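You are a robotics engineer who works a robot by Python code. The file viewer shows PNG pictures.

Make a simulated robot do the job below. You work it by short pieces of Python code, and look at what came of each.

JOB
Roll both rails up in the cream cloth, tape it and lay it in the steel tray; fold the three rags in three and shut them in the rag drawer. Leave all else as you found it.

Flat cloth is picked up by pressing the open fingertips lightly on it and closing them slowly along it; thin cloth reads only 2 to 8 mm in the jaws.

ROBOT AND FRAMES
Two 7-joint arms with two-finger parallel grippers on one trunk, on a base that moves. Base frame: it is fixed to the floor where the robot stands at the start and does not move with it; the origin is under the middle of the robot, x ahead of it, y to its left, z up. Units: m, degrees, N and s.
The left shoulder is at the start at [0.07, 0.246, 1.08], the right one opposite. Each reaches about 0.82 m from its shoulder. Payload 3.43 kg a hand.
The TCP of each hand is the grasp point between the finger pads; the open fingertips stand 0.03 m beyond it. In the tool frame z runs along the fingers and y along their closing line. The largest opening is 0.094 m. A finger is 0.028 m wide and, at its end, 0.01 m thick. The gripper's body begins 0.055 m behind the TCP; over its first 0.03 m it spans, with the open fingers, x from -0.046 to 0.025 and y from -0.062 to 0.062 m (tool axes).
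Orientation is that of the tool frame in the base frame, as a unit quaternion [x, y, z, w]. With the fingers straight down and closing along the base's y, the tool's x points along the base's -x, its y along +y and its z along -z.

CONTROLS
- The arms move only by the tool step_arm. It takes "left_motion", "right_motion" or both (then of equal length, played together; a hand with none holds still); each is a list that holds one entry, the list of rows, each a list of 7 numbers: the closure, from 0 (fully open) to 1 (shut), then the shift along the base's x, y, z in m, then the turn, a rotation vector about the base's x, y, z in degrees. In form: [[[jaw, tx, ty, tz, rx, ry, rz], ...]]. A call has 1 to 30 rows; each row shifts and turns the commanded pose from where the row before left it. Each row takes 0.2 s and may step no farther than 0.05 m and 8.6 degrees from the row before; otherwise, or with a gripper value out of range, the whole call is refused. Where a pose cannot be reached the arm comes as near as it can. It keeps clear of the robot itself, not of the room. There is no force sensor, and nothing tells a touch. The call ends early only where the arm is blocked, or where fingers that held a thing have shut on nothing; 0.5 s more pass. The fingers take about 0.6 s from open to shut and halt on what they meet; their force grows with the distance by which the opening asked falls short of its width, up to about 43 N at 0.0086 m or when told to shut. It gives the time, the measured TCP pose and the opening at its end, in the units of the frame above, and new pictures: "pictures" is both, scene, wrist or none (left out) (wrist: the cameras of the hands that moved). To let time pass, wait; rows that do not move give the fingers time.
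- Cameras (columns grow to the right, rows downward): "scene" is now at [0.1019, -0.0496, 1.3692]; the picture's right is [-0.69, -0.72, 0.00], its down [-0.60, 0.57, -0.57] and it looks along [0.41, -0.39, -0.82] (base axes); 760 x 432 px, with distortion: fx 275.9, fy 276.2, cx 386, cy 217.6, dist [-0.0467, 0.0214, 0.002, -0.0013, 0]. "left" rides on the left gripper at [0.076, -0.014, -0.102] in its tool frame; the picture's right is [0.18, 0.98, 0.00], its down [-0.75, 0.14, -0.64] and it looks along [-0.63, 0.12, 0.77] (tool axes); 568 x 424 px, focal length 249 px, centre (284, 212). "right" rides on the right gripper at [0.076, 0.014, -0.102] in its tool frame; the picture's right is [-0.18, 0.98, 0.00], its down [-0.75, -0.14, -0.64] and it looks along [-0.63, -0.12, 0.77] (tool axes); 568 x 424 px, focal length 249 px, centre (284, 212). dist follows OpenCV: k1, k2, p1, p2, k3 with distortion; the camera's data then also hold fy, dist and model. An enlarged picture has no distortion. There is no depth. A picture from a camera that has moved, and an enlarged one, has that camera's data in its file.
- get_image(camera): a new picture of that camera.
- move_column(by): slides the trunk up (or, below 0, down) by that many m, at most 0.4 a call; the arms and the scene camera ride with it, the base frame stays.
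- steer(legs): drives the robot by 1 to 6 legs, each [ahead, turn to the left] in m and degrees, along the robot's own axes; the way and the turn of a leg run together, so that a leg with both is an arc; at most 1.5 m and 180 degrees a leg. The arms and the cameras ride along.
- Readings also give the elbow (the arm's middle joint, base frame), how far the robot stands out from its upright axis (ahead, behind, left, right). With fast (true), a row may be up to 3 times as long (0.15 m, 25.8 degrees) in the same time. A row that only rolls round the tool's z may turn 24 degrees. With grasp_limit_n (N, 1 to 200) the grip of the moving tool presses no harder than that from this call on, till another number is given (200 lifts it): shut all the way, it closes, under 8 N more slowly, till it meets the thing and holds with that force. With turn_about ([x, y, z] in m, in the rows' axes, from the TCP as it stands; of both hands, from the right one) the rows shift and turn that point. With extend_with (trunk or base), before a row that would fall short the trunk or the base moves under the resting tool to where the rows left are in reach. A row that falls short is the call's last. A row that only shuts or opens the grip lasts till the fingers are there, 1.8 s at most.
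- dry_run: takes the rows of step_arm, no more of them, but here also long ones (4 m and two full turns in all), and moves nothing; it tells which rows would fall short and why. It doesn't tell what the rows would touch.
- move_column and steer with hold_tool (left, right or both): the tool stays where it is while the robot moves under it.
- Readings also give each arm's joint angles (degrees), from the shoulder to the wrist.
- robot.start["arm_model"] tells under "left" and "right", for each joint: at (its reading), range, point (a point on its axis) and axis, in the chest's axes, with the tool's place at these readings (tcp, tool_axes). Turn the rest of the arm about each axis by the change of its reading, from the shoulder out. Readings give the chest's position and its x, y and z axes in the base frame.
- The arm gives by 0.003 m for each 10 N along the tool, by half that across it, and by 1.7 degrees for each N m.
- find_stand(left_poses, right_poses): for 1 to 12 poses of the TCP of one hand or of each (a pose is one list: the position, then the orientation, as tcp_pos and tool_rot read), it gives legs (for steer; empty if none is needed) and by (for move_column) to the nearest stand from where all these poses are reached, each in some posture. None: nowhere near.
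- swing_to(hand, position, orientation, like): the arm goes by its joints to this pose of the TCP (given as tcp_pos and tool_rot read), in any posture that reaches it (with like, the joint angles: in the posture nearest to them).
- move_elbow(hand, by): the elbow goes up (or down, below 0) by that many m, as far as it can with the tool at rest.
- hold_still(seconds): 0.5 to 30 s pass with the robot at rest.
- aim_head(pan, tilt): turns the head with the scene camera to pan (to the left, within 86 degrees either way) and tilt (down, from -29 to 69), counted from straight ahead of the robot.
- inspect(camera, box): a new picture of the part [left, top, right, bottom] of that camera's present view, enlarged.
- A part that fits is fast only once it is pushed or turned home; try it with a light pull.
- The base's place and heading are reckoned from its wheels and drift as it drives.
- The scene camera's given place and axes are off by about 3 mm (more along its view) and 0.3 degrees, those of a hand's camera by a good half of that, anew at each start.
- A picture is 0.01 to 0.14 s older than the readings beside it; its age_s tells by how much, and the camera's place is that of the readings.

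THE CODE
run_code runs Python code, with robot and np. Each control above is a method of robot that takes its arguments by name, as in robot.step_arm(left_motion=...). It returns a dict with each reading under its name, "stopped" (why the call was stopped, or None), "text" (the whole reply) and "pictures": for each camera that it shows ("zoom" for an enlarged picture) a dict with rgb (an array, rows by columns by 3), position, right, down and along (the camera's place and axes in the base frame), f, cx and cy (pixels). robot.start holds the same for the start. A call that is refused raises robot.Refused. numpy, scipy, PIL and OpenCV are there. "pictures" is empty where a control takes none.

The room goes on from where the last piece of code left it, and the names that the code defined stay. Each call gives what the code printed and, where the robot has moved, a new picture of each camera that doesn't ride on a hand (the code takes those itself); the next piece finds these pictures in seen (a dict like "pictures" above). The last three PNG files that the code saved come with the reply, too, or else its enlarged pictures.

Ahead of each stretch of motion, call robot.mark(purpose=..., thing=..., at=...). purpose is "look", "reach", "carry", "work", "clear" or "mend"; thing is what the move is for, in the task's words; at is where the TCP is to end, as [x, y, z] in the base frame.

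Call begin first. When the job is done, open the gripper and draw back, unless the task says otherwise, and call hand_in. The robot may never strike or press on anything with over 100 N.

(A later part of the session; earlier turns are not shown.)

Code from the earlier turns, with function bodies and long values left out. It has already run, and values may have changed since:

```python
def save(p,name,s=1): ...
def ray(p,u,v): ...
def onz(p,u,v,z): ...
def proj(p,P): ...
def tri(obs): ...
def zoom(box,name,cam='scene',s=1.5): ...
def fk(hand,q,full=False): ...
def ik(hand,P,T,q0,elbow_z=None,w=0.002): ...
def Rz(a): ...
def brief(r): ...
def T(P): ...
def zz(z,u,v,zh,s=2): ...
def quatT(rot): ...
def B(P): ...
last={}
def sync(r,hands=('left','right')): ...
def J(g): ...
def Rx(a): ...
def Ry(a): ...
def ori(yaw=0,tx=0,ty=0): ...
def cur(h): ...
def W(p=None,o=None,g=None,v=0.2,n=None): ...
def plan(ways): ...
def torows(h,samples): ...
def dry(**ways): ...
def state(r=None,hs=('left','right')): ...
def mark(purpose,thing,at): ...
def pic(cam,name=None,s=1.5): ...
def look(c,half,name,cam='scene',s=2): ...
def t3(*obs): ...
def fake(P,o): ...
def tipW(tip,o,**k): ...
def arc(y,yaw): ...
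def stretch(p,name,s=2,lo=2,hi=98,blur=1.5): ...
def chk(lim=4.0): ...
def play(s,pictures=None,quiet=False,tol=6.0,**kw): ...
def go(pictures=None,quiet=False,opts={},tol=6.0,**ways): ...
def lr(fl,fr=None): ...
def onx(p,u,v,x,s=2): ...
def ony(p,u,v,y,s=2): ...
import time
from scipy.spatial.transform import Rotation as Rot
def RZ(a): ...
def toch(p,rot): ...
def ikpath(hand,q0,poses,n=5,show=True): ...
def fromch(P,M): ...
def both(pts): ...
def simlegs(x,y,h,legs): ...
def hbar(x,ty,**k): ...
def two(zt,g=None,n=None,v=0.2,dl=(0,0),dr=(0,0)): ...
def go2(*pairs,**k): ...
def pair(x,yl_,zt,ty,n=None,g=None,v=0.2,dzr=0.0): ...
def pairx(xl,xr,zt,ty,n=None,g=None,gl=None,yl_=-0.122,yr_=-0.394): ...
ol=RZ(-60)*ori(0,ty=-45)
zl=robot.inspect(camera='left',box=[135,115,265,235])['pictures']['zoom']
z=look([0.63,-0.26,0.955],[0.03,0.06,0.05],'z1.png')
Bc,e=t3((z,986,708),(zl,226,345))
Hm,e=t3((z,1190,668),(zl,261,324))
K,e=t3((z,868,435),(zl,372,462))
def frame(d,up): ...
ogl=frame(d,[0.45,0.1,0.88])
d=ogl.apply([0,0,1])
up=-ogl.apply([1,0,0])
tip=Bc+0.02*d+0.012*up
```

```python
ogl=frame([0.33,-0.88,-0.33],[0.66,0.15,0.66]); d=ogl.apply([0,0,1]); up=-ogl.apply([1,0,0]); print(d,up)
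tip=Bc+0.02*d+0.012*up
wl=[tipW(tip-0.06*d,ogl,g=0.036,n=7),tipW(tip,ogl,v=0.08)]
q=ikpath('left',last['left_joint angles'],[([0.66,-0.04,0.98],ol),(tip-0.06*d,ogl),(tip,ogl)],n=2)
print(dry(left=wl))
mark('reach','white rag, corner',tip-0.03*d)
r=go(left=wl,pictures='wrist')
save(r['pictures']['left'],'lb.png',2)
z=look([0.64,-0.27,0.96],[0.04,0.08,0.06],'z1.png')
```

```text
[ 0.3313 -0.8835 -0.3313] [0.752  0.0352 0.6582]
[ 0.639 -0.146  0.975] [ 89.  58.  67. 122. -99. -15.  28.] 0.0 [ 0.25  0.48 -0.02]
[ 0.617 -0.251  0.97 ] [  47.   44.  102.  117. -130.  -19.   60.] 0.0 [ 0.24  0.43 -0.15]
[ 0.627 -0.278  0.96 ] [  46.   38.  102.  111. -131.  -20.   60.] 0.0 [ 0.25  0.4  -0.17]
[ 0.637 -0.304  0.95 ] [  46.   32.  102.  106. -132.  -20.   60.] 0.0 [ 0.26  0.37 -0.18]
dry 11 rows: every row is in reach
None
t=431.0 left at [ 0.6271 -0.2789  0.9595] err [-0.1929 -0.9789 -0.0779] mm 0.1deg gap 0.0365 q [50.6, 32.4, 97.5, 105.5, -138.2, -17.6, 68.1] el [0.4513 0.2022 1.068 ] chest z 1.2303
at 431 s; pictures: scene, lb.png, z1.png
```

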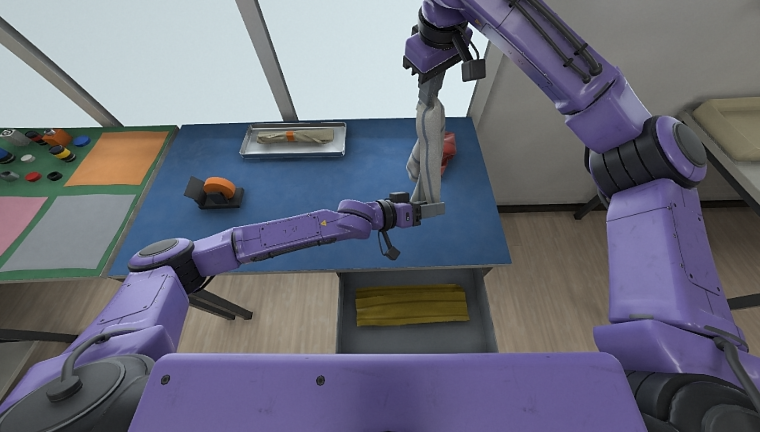

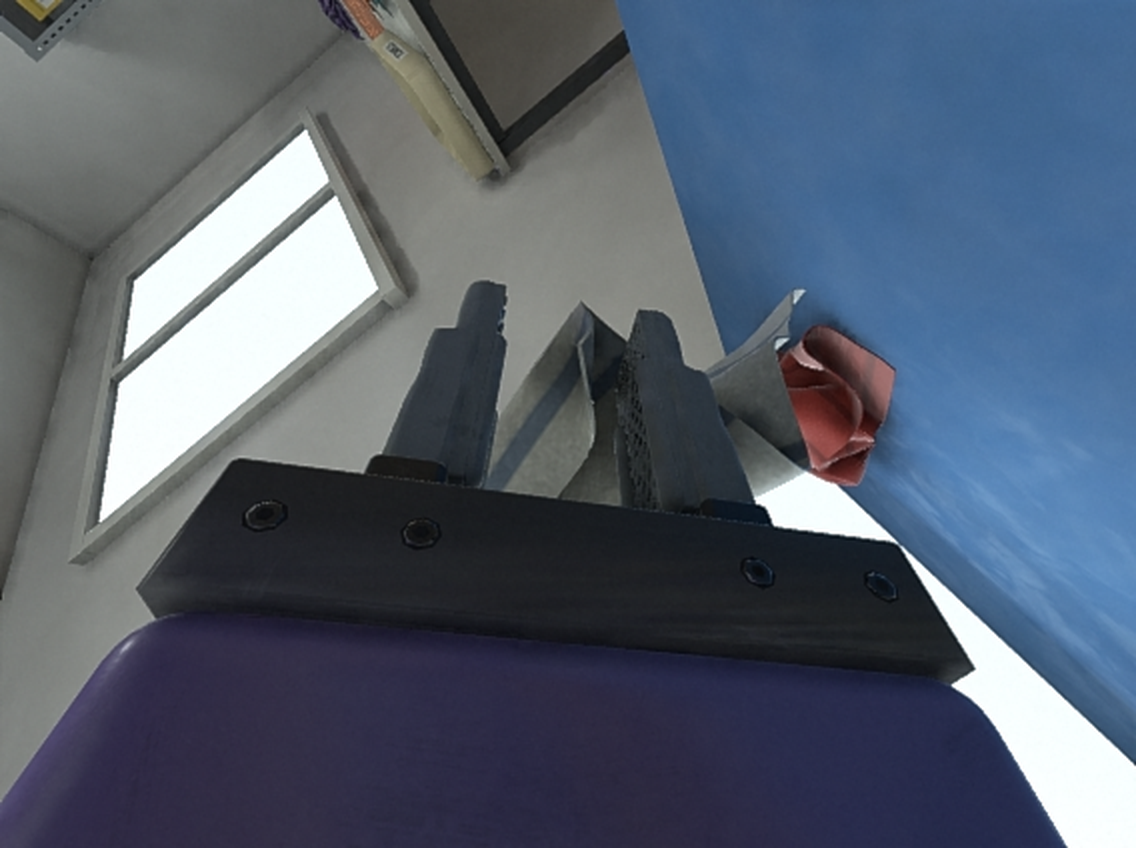

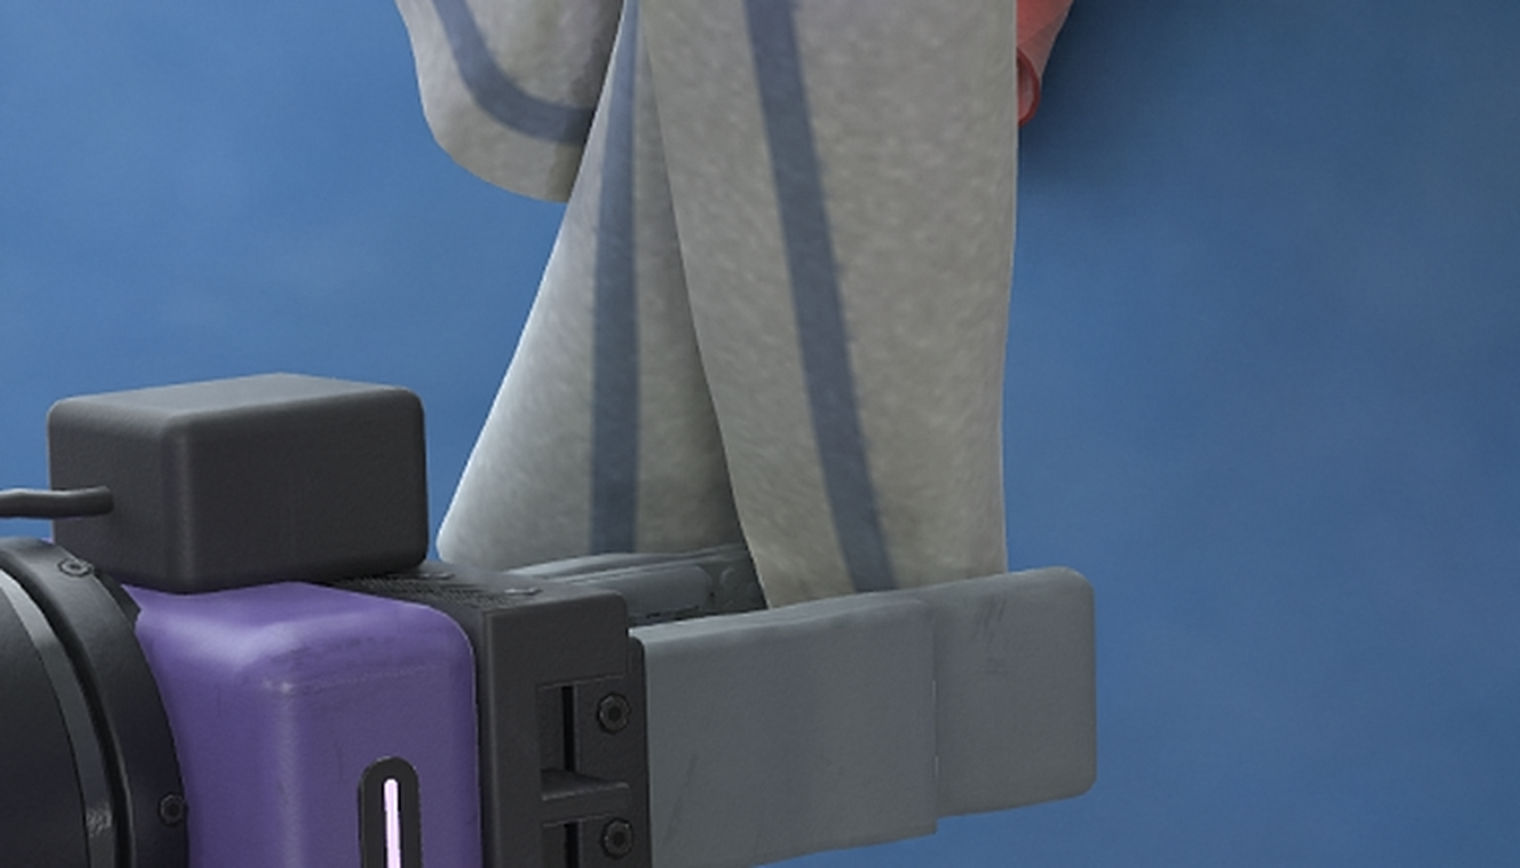

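```python
mark('work','white rag, corner',tip-0.03*d)
r=go(left=[tipW(tip+0.001*d,ogl,g=0.0,n=4),tipW(tip+0.001*d+[0,0,0.002],ogl,g=0.0,n=1)],pictures='wrist',opts=dict(grasp_limit_n=35))
save(r['pictures']['left'],'la.png',2)
oLh=RZ(-70)*ori(-120,ty=-25); orr=RZ(60)*ori(0,ty=-50)
wl=[tipW([0.69,-0.16,1.12],ori(-110,ty=-20),n=9),tipW([0.70,-0.15,1.135],ori(-125,ty=-20),n=3),tipW([0.74,-0.14,1.20],oLh,n=9)]
wr=[tipW([0.72,-0.35,1.13],ori(55,ty=-15),n=9),tipW([0.715,-0.36,1.13],ori(58,ty=-17),g=0.04,n=3),tipW([0.64,-0.34,1.0],orr,n=9)]
print(dry(left=wl,right=wr))
q=ikpath('left',last['left_joint angles'],[(tip,ogl),([0.69,-0.16,1.12],ori(-110,ty=-20)),([0.74,-0.14,1.20],oLh)],n=3)
q=ikpath('right',last['right_joint angles'],[([0.735,-0.26,1.18],ori(35,ty=-12)),([0.72,-0.35,1.13],ori(55,ty=-15)),([0.64,-0.34,1.0],orr)],n=3)
```

```text
t=433.2 left at [ 0.6281 -0.2801  0.9608] err [ 0.4738 -1.3659 -0.4466] mm 0.2deg gap 0.0021 q [50.8, 32.2, 97.5, 105.4, -137.9, -17.8, 68.1] el [0.4519 0.2003 1.069 ] chest z 1.2303
dry 26 rows: every row is in reach
None
[ 0.655 -0.256  1.006] [ 69.  35. 100. 107. -87. -54.  27.] 0.0 [ 0.31  0.39 -0.09]
[ 0.672 -0.208  1.063] [ 88.  29.  97. 101. -69. -86.  15.] 0.0 [ 0.34  0.36 -0.01]
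[ 0.69 -0.16  1.12] [ 102.   24.   92.   99.  -61. -110.    3.] 0.0 [0.34 0.34 0.06]
[ 0.707 -0.153  1.147] [  97.   29.  102.   99.  -64. -108.  -30.] 0.0 [0.33 0.36 0.04]
[ 0.723 -0.147  1.173] [  91.   30.  112.   94.  -60. -108.  -64.] 0.0 [0.33 0.37 0.02]
[ 0.74 -0.14  1.2 ] [  89.   26.  120.   82.  -51. -116.  -94.] 0.0 [0.34 0.35 0.01]
[ 0.73  -0.29   1.163] [  88.   27.  116.   88.  -52. -139.   65.] 0.0 [ 0.34 -0.35  0.  ]
[ 0.725 -0.32   1.147] [  83.   32.  120.   94.  -54. -139.   57.] 0.0 [ 0.33 -0.38 -0.02]
[ 0.72 -0.35  1.13] [  77.   37.  124.   98.  -57. -138.   47.] 0.0 [ 0.31 -0.4  -0.04]
[ 0.693 -0.347  1.087] [  57.   46.  138.  112.  -70. -118.   33.] 0.0 [ 0.26 -0.44 -0.1 ]
[ 0.667 -0.343  1.043] [ 39.  58. 146. 121. -78. -88.  14.] 0.0 [ 0.19 -0.48 -0.12]
[ 0.64 -0.34  1.  ] [ 23.  71. 146. 124. -75. -53. -13.] 0.0 [ 0.14 -0.51 -0.09]
at 434 s; pictures: scene, la.png
```

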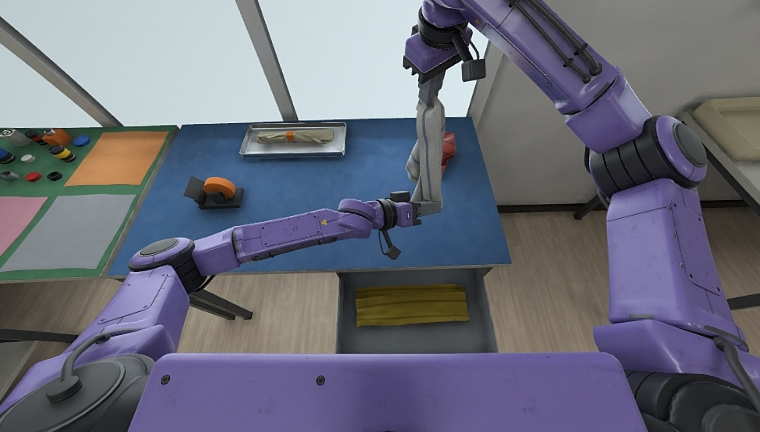

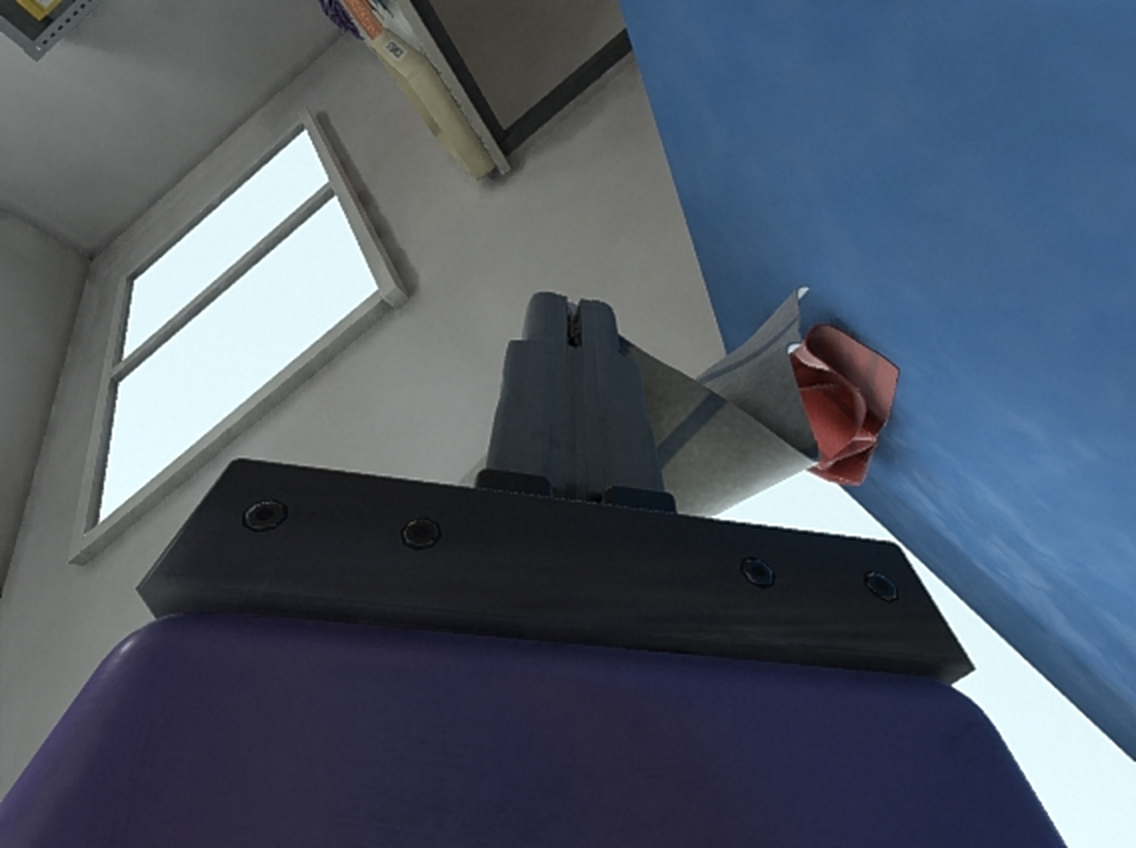

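```python
mark('carry','white rag, hung from one corner',[0.735,-0.13,1.227])
r=go(left=wl[:1],right=wr[:1])
assert r['left_finger_gap']>0.0015
z=look([0.71,-0.25,1.0],[0.08,0.17,0.18],'z0.png')
r=go(left=wl[1:],right=wr[1:])
time.sleep(3)
z=look([0.72,-0.17,0.98],[0.08,0.15,0.2],'z1.png')
Rb=pic('right','rb.png',s=2)
```

```text
t=437.0 left at [ 0.6807 -0.1605  1.1495] err [ 0.9609 -0.4694  1.3092] mm 0.2deg gap 0.0021 q [124.8, 20.0, 68.0, 98.9, -53.6, -85.8, -8.9] el [0.4831 0.1438 1.383 ] chest z 1.2313
t=437.0 right at [ 0.7126 -0.3498  1.1604] err [0.3657 0.1524 1.4222] mm 0.5deg gap 0.0029 q [80.4, 38.2, 120.2, 98.1, -57.0, -134.9, 45.9] el [ 0.4652 -0.5805  1.206 ] chest z 1.2313
t=440.6 left at [ 0.737 -0.129  1.228] err [ 1.3675 -0.955   0.8108] mm 0.2deg gap 0.0023 q [106.8, 30.7, 94.3, 81.3, -41.3, -96.6, -106.0] el [0.4991 0.1923 1.31  ] chest z 1.2312
t=440.6 right at [ 0.6285 -0.3606  1.0205] err [ 0.0327 -0.745   1.2164] mm 0.4deg gap 0.0399 q [45.2, 77.0, 121.8, 124.3, -72.7, -44.7, -15.4] el [ 0.294  -0.6933  1.179 ] chest z 1.2312
at 444 s; pictures: scene, z0.png, z1.png, rb.png
```

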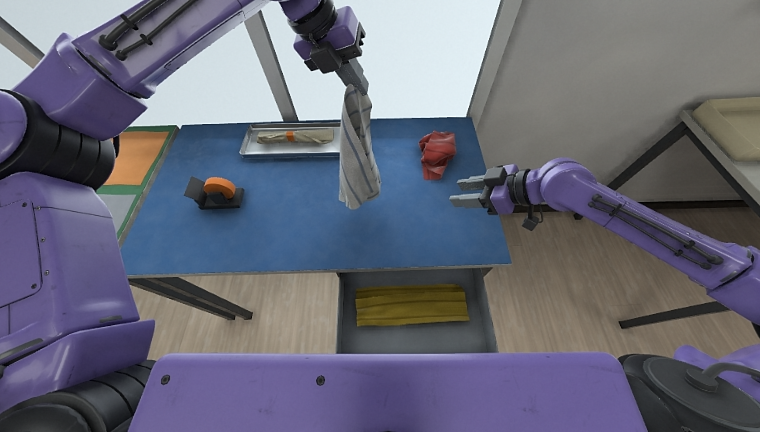

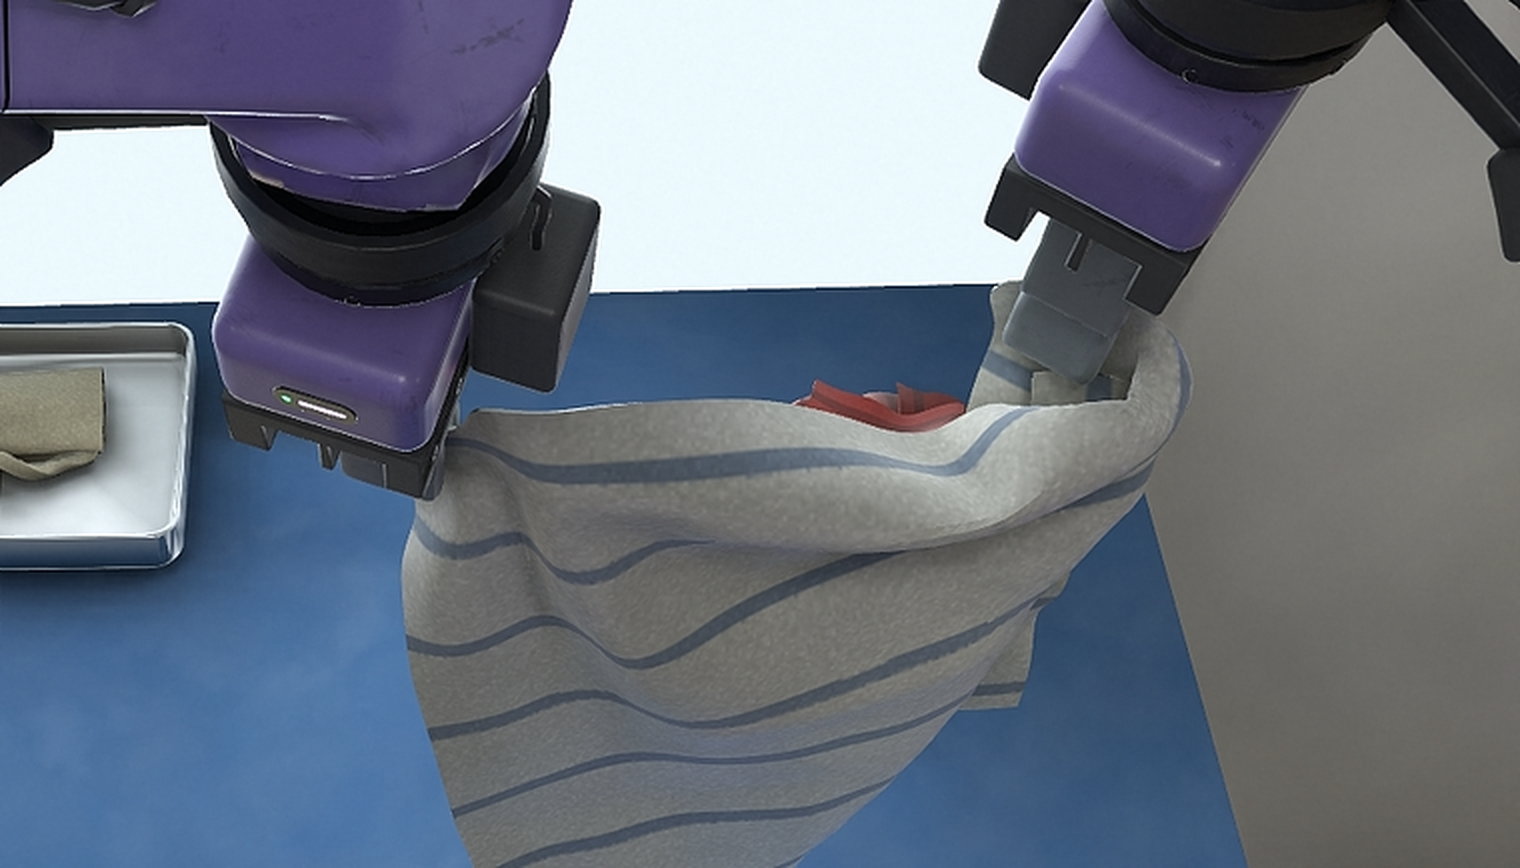

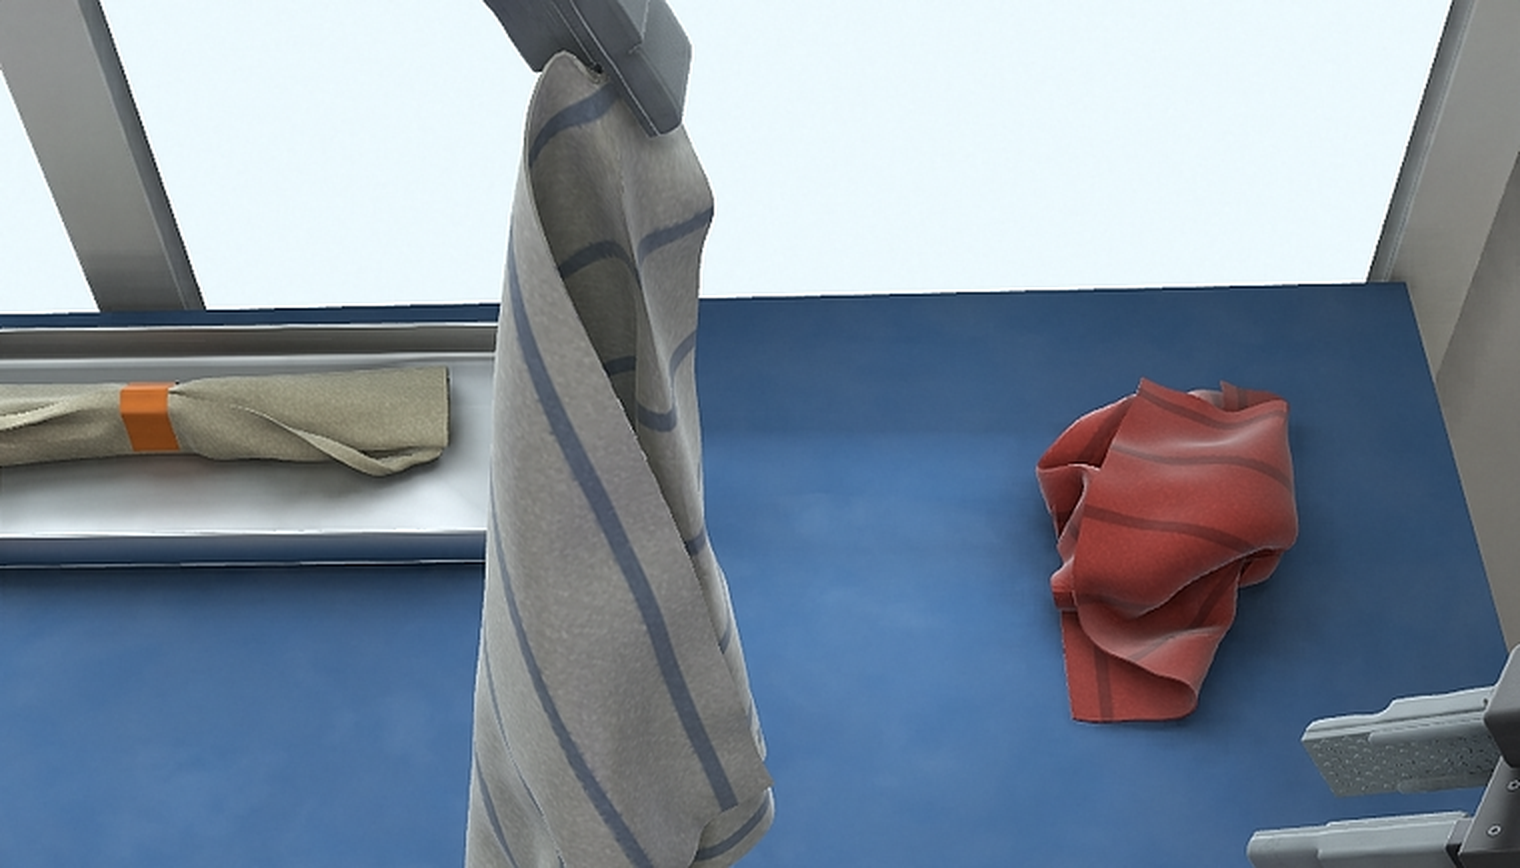

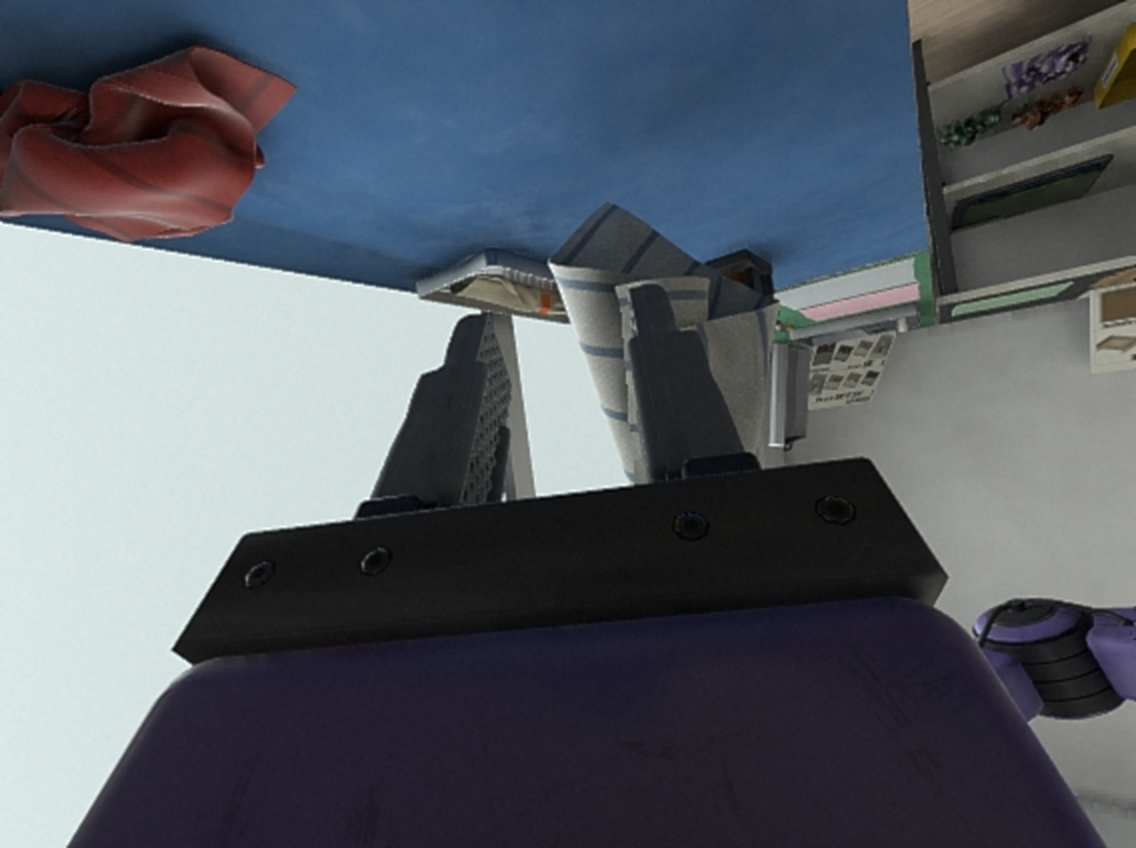

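```python
z=look([0.69,-0.16,0.93],[0.05,0.07,0.08],'z1.png')
zr=robot.inspect(camera='right',box=[265,95,400,200])['pictures']['zoom']; save(zr,'zr.png',2)
Lb=pic('left','lb.png',s=2)
```

```text
at 448 s; pictures: z1.png, zr.png, lb.png
```

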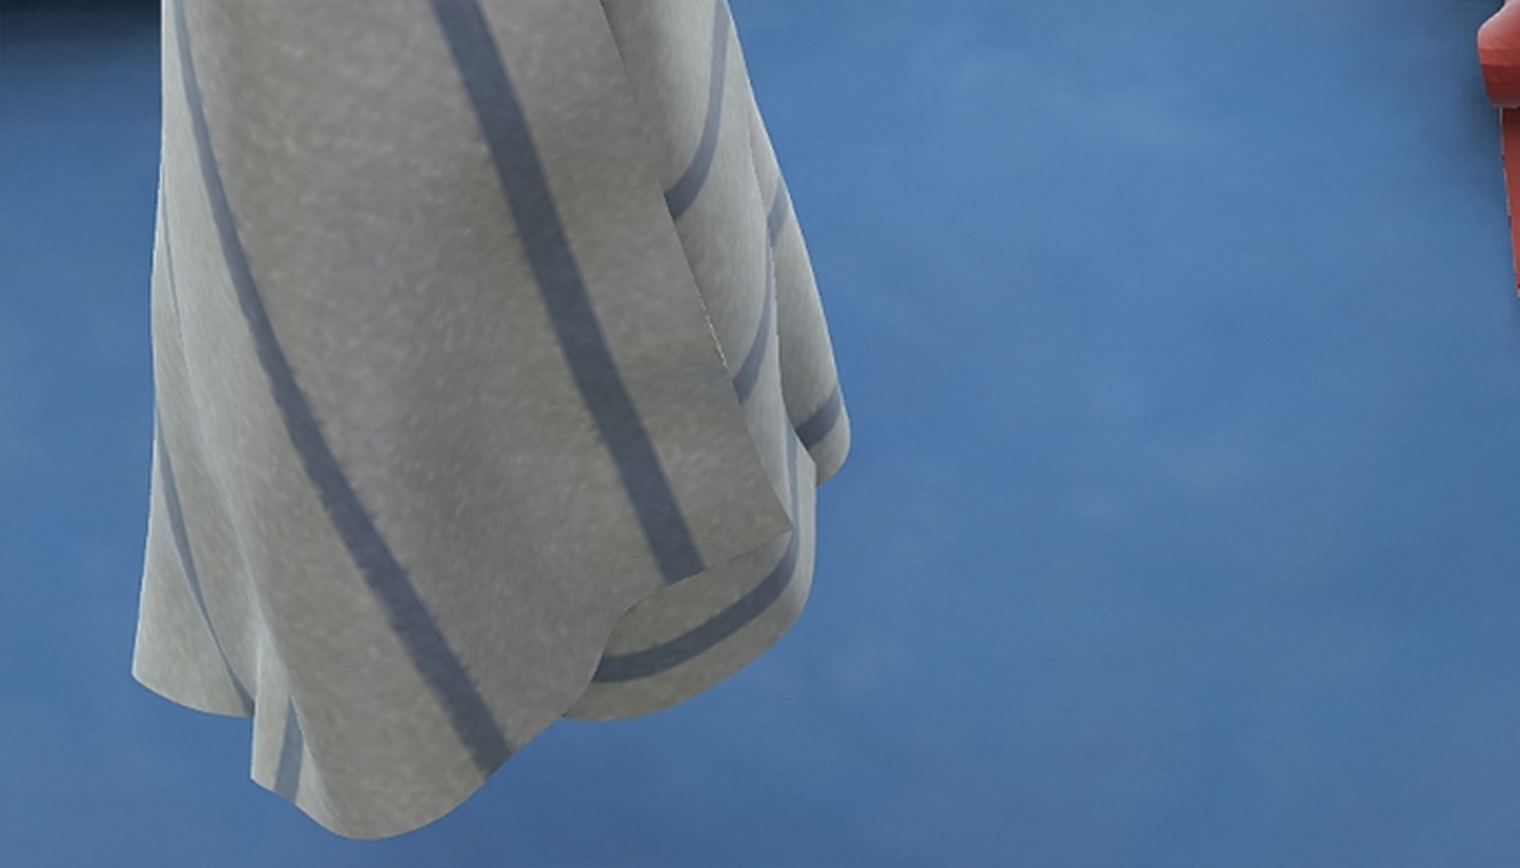

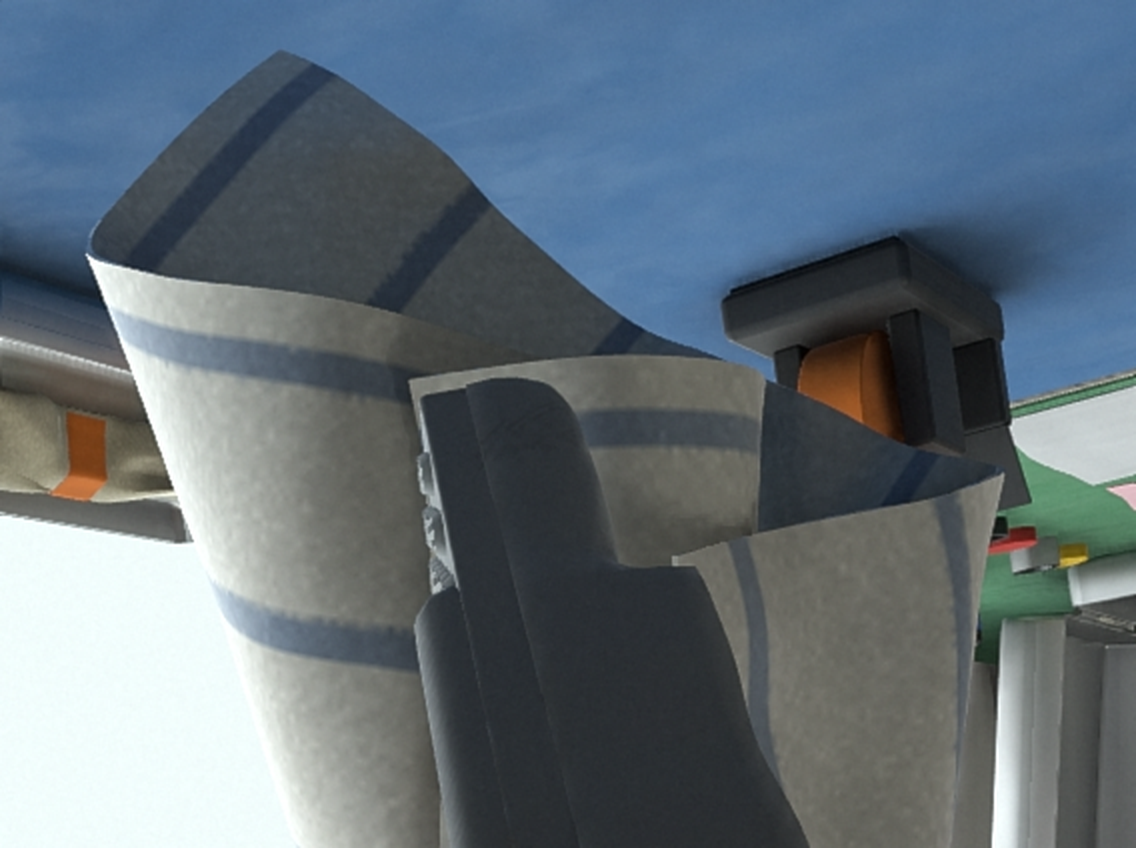

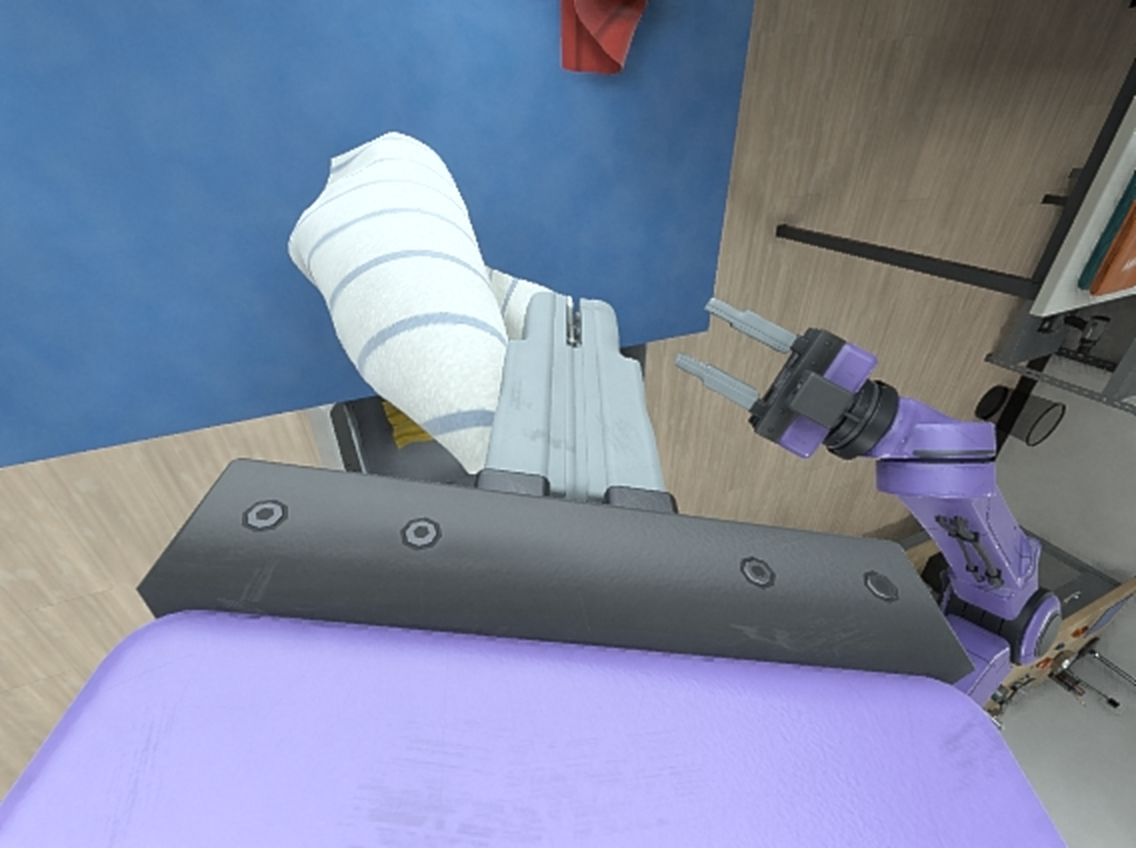

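```python
z=look([0.72,-0.15,1.05],0.2,'a.png') if False else None
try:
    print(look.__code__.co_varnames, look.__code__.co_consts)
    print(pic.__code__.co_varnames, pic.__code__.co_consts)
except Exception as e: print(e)
s=pic('scene','a.png',2)
pr=pic('right','b.png',2)
pl=pic('left','c.png',1.5)
print(state())
```

```text
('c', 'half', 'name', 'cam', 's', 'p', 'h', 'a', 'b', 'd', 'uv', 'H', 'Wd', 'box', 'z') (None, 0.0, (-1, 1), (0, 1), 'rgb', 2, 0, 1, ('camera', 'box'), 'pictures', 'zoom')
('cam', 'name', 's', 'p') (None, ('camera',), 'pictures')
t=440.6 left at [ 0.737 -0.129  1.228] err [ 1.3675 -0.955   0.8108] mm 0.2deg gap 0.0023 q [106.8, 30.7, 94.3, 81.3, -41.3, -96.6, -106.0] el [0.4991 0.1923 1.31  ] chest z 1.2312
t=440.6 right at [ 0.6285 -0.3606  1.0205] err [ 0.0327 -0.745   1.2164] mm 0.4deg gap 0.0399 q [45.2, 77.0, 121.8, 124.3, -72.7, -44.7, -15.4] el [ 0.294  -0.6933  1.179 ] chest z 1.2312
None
at 448 s; pictures: a.png, b.png, c.png
```

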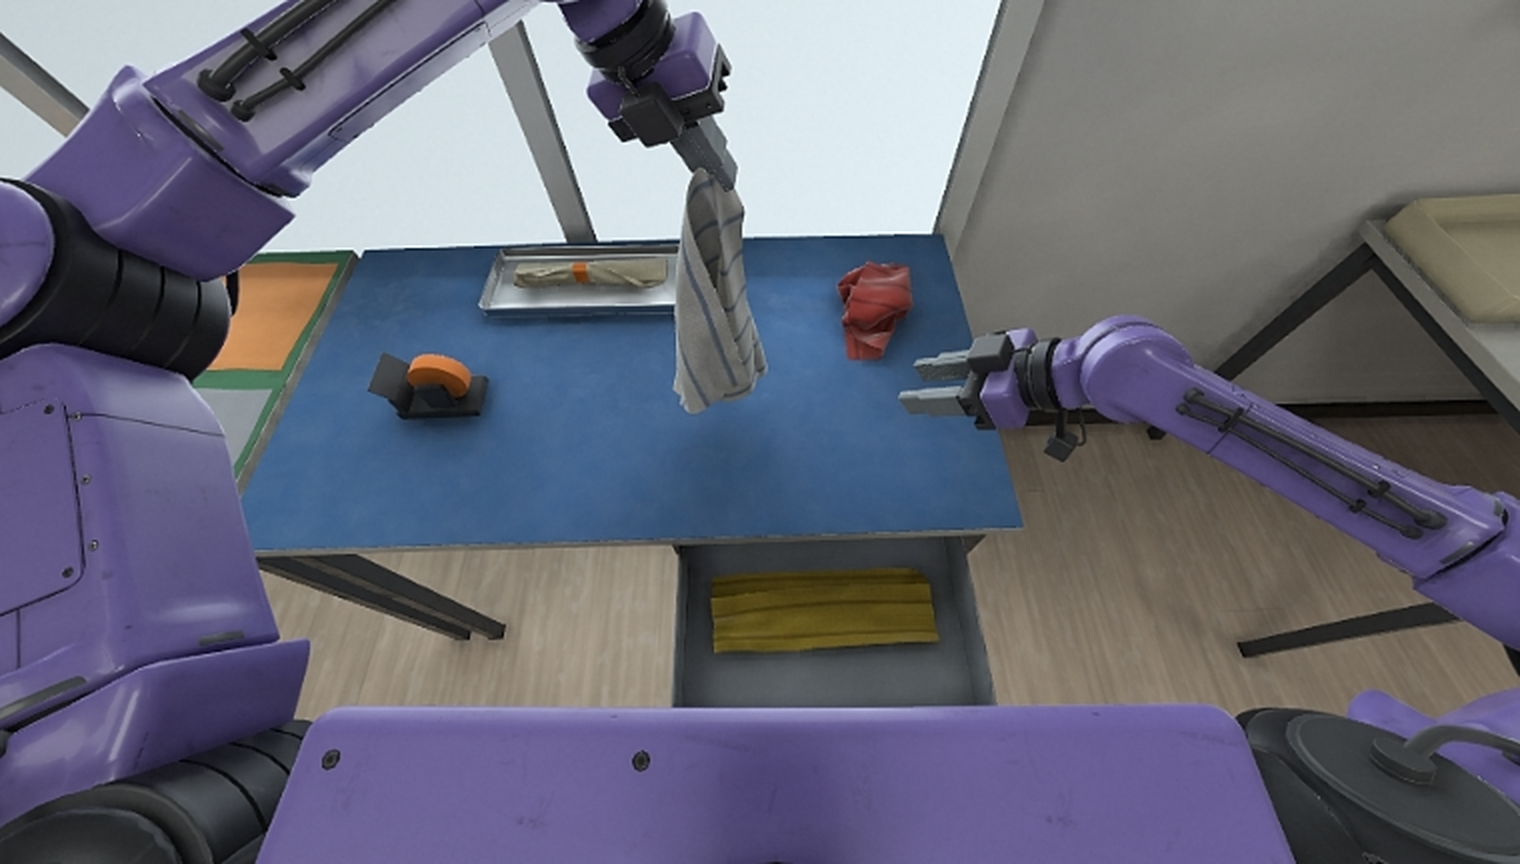

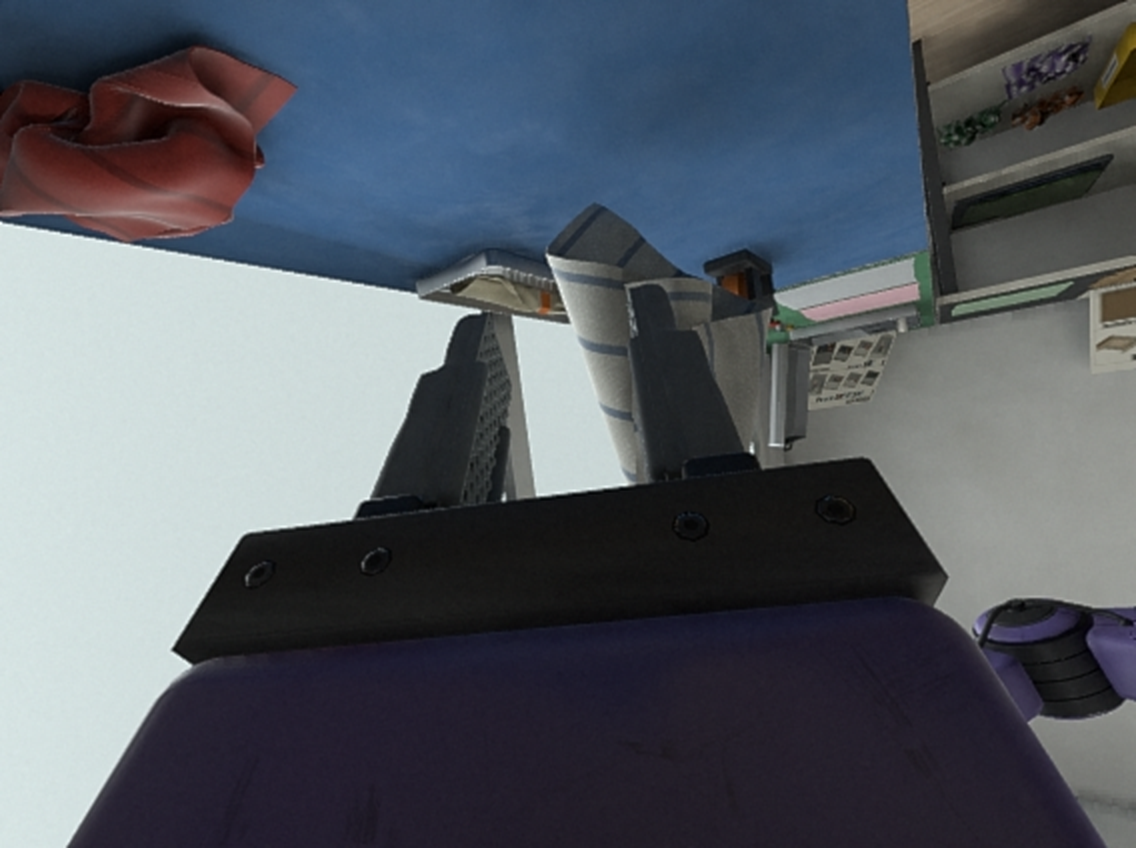

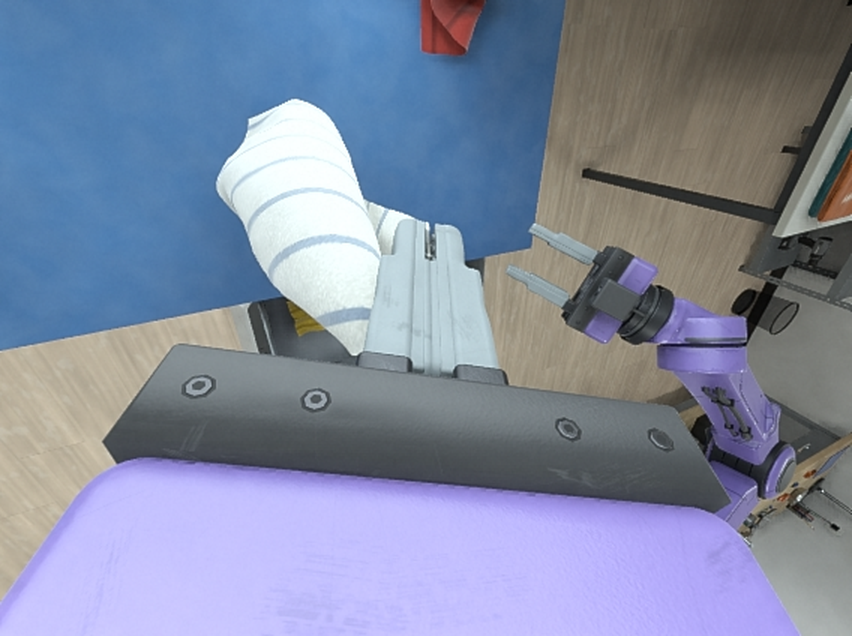

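```python
z=look([0.71,-0.14,0.99],0.10,'a.png')
zr=robot.inspect(camera='right',box=[250,80,410,200])['pictures']['zoom']; save(zr,'b.png',2)
z2=look([0.72,-0.14,1.08],0.17,'c.png')
print(z['rgb'].shape,zr['rgb'].shape)
```

```text
(434, 760, 3) (424, 568, 3)
at 448 s; pictures: a.png, b.png, c.png
```

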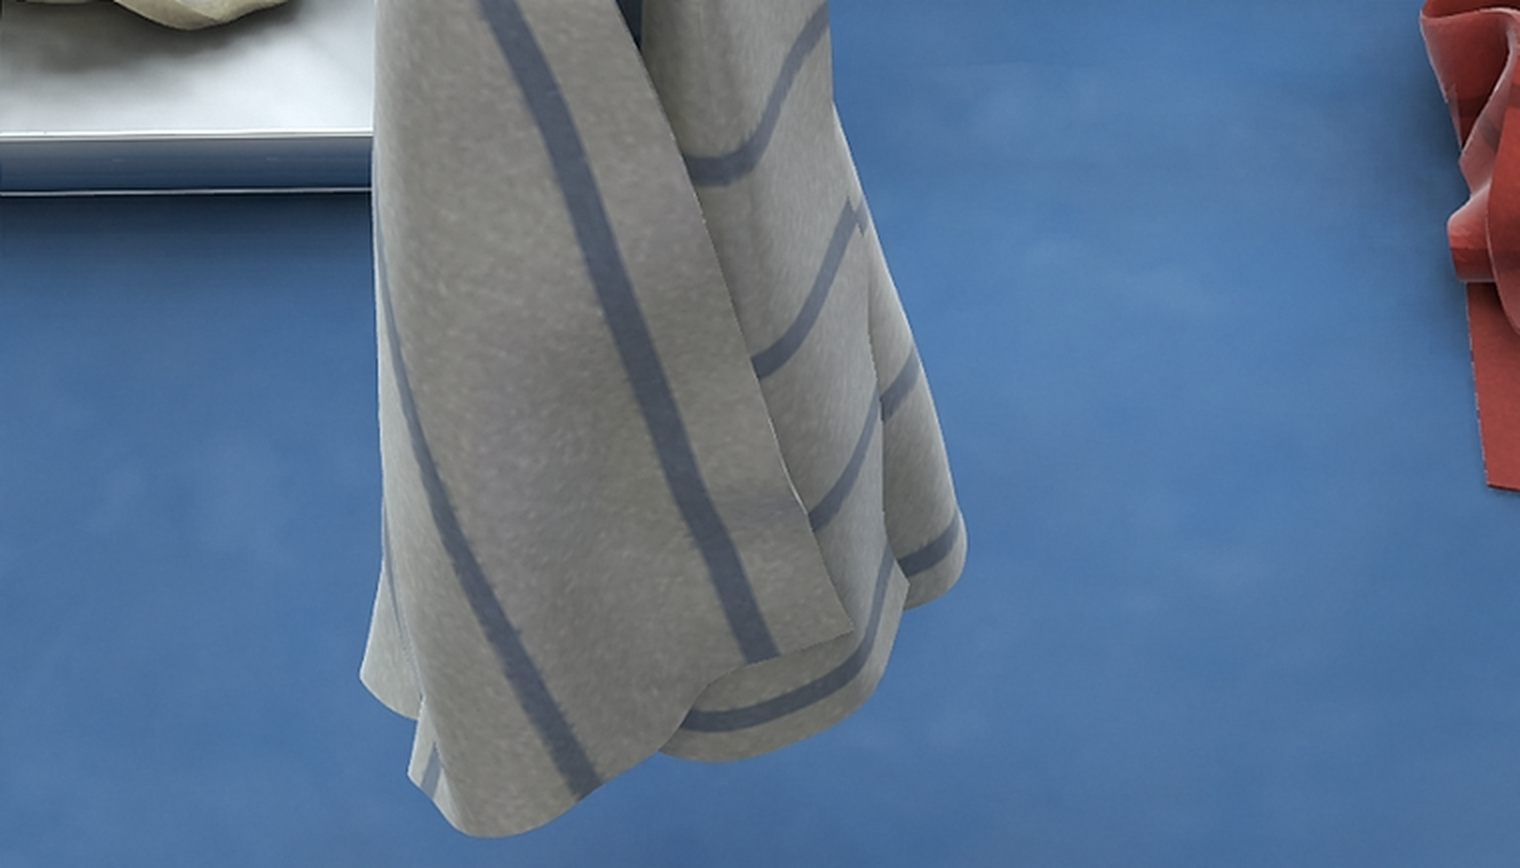

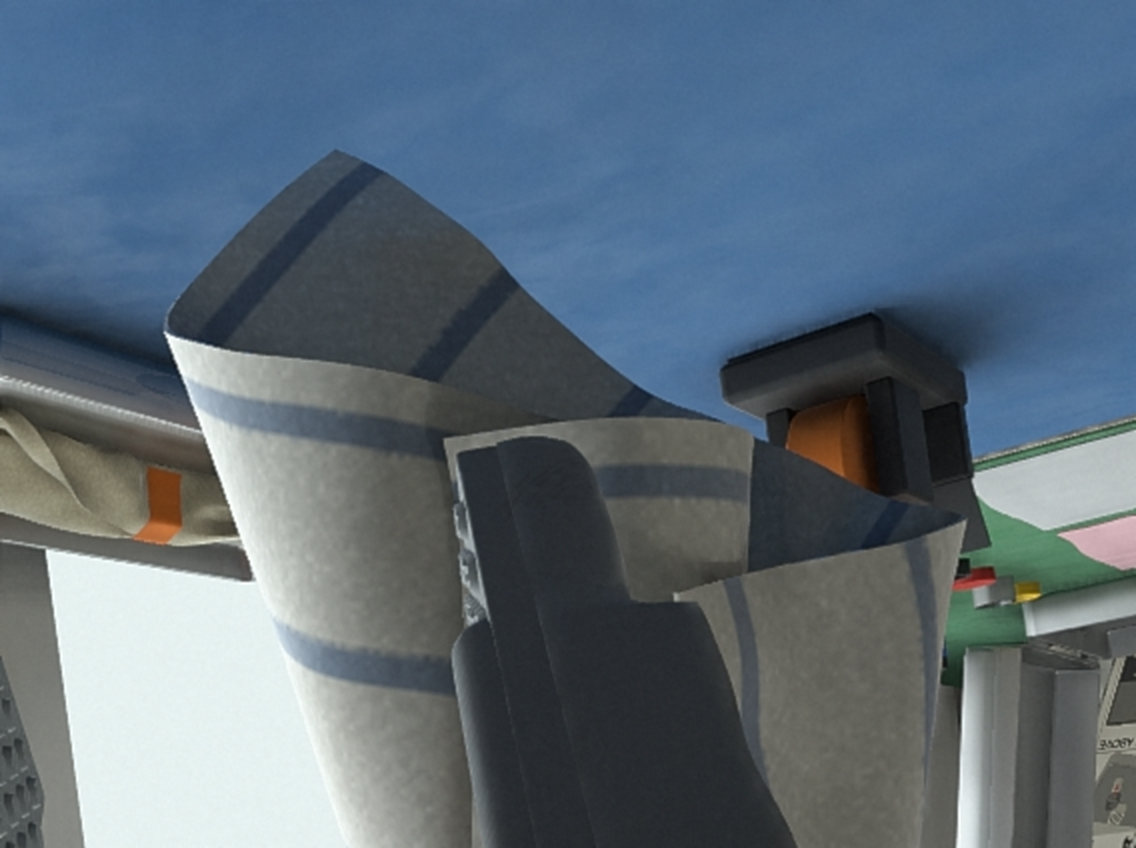

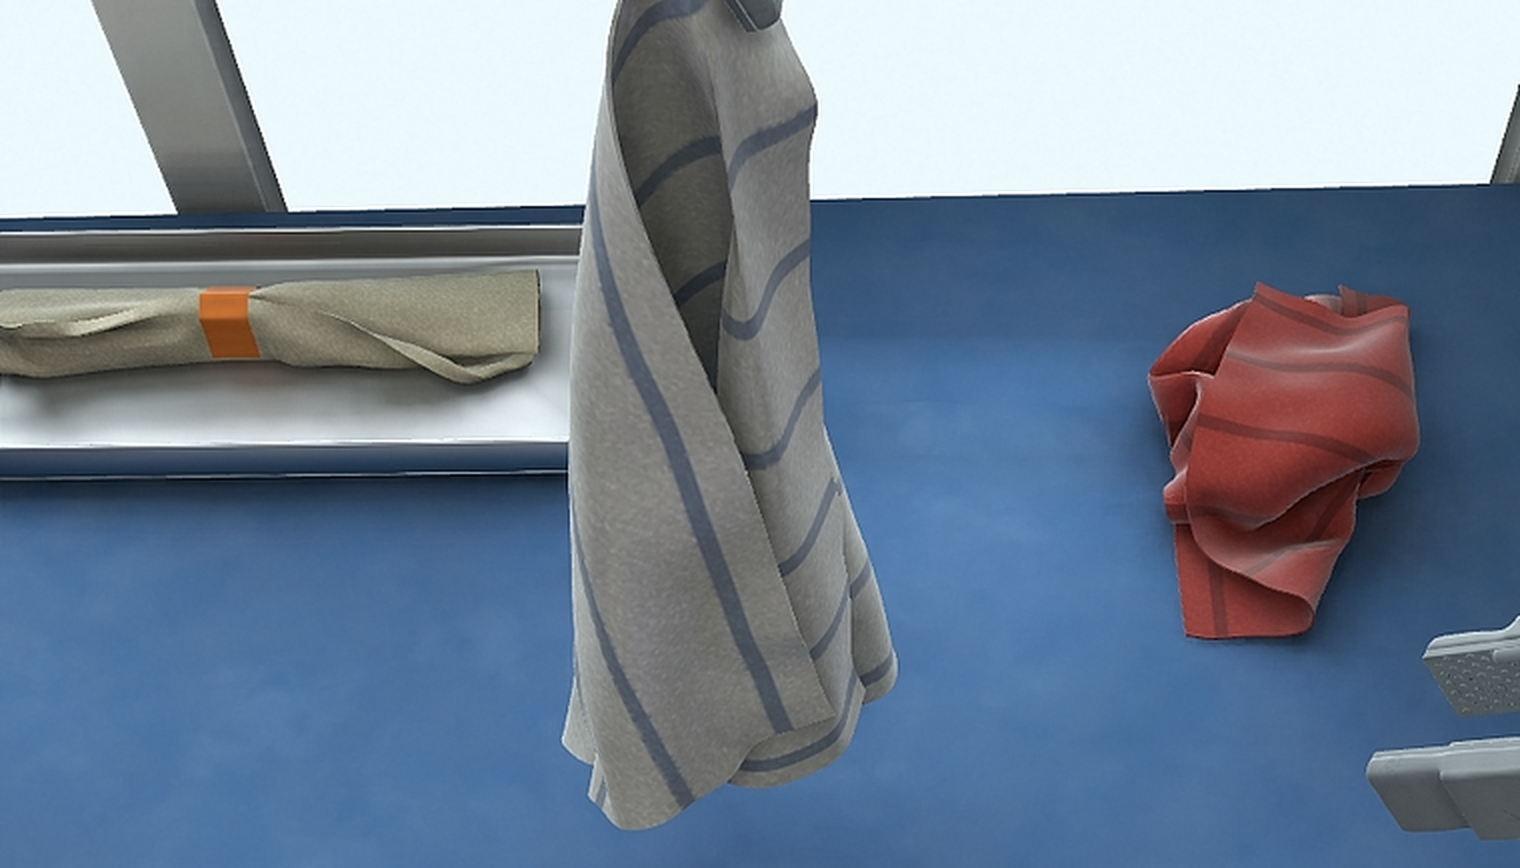

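```python
A,e=t3((z,852,631),(zr,674,594));print('A',A,e)
S1,e=t3((z,762,659),(zr,733,577));print('S1',S1,e)
S2,e=t3((z,588,793),(zr,916,538));print('S2',S2,e)
C,e=t3((z,909,585),(zr,445,437));print('C other corner',C,e)
D,e=t3((z,470,836),(zr,965,521));print('D',D,e)
Lb,e=t3((z,690,758),(zr,755,437));print('lobe',Lb,e)
print(T(z['position']),T(zr['position']))
```

```text
A [ 0.6742 -0.155   0.9718] [0.0027, 0.0027]
S1 [ 0.6698 -0.1378  0.9686] [0.002, 0.002]
S2 [ 0.6444 -0.1053  0.9639] [0.0023, 0.0023]
C other corner [ 0.7112 -0.1655  0.9342] [0.0019, 0.0019]
D [ 0.6397 -0.083   0.9587] [0.0029, 0.0029]
lobe [ 0.6671 -0.1221  0.9401] [0.0021, 0.0021]
[ 0.2826 -0.1699  1.5153] [ 0.5532 -0.4626  1.0287]
at 448 s; pictures: none, as the robot has not moved
```

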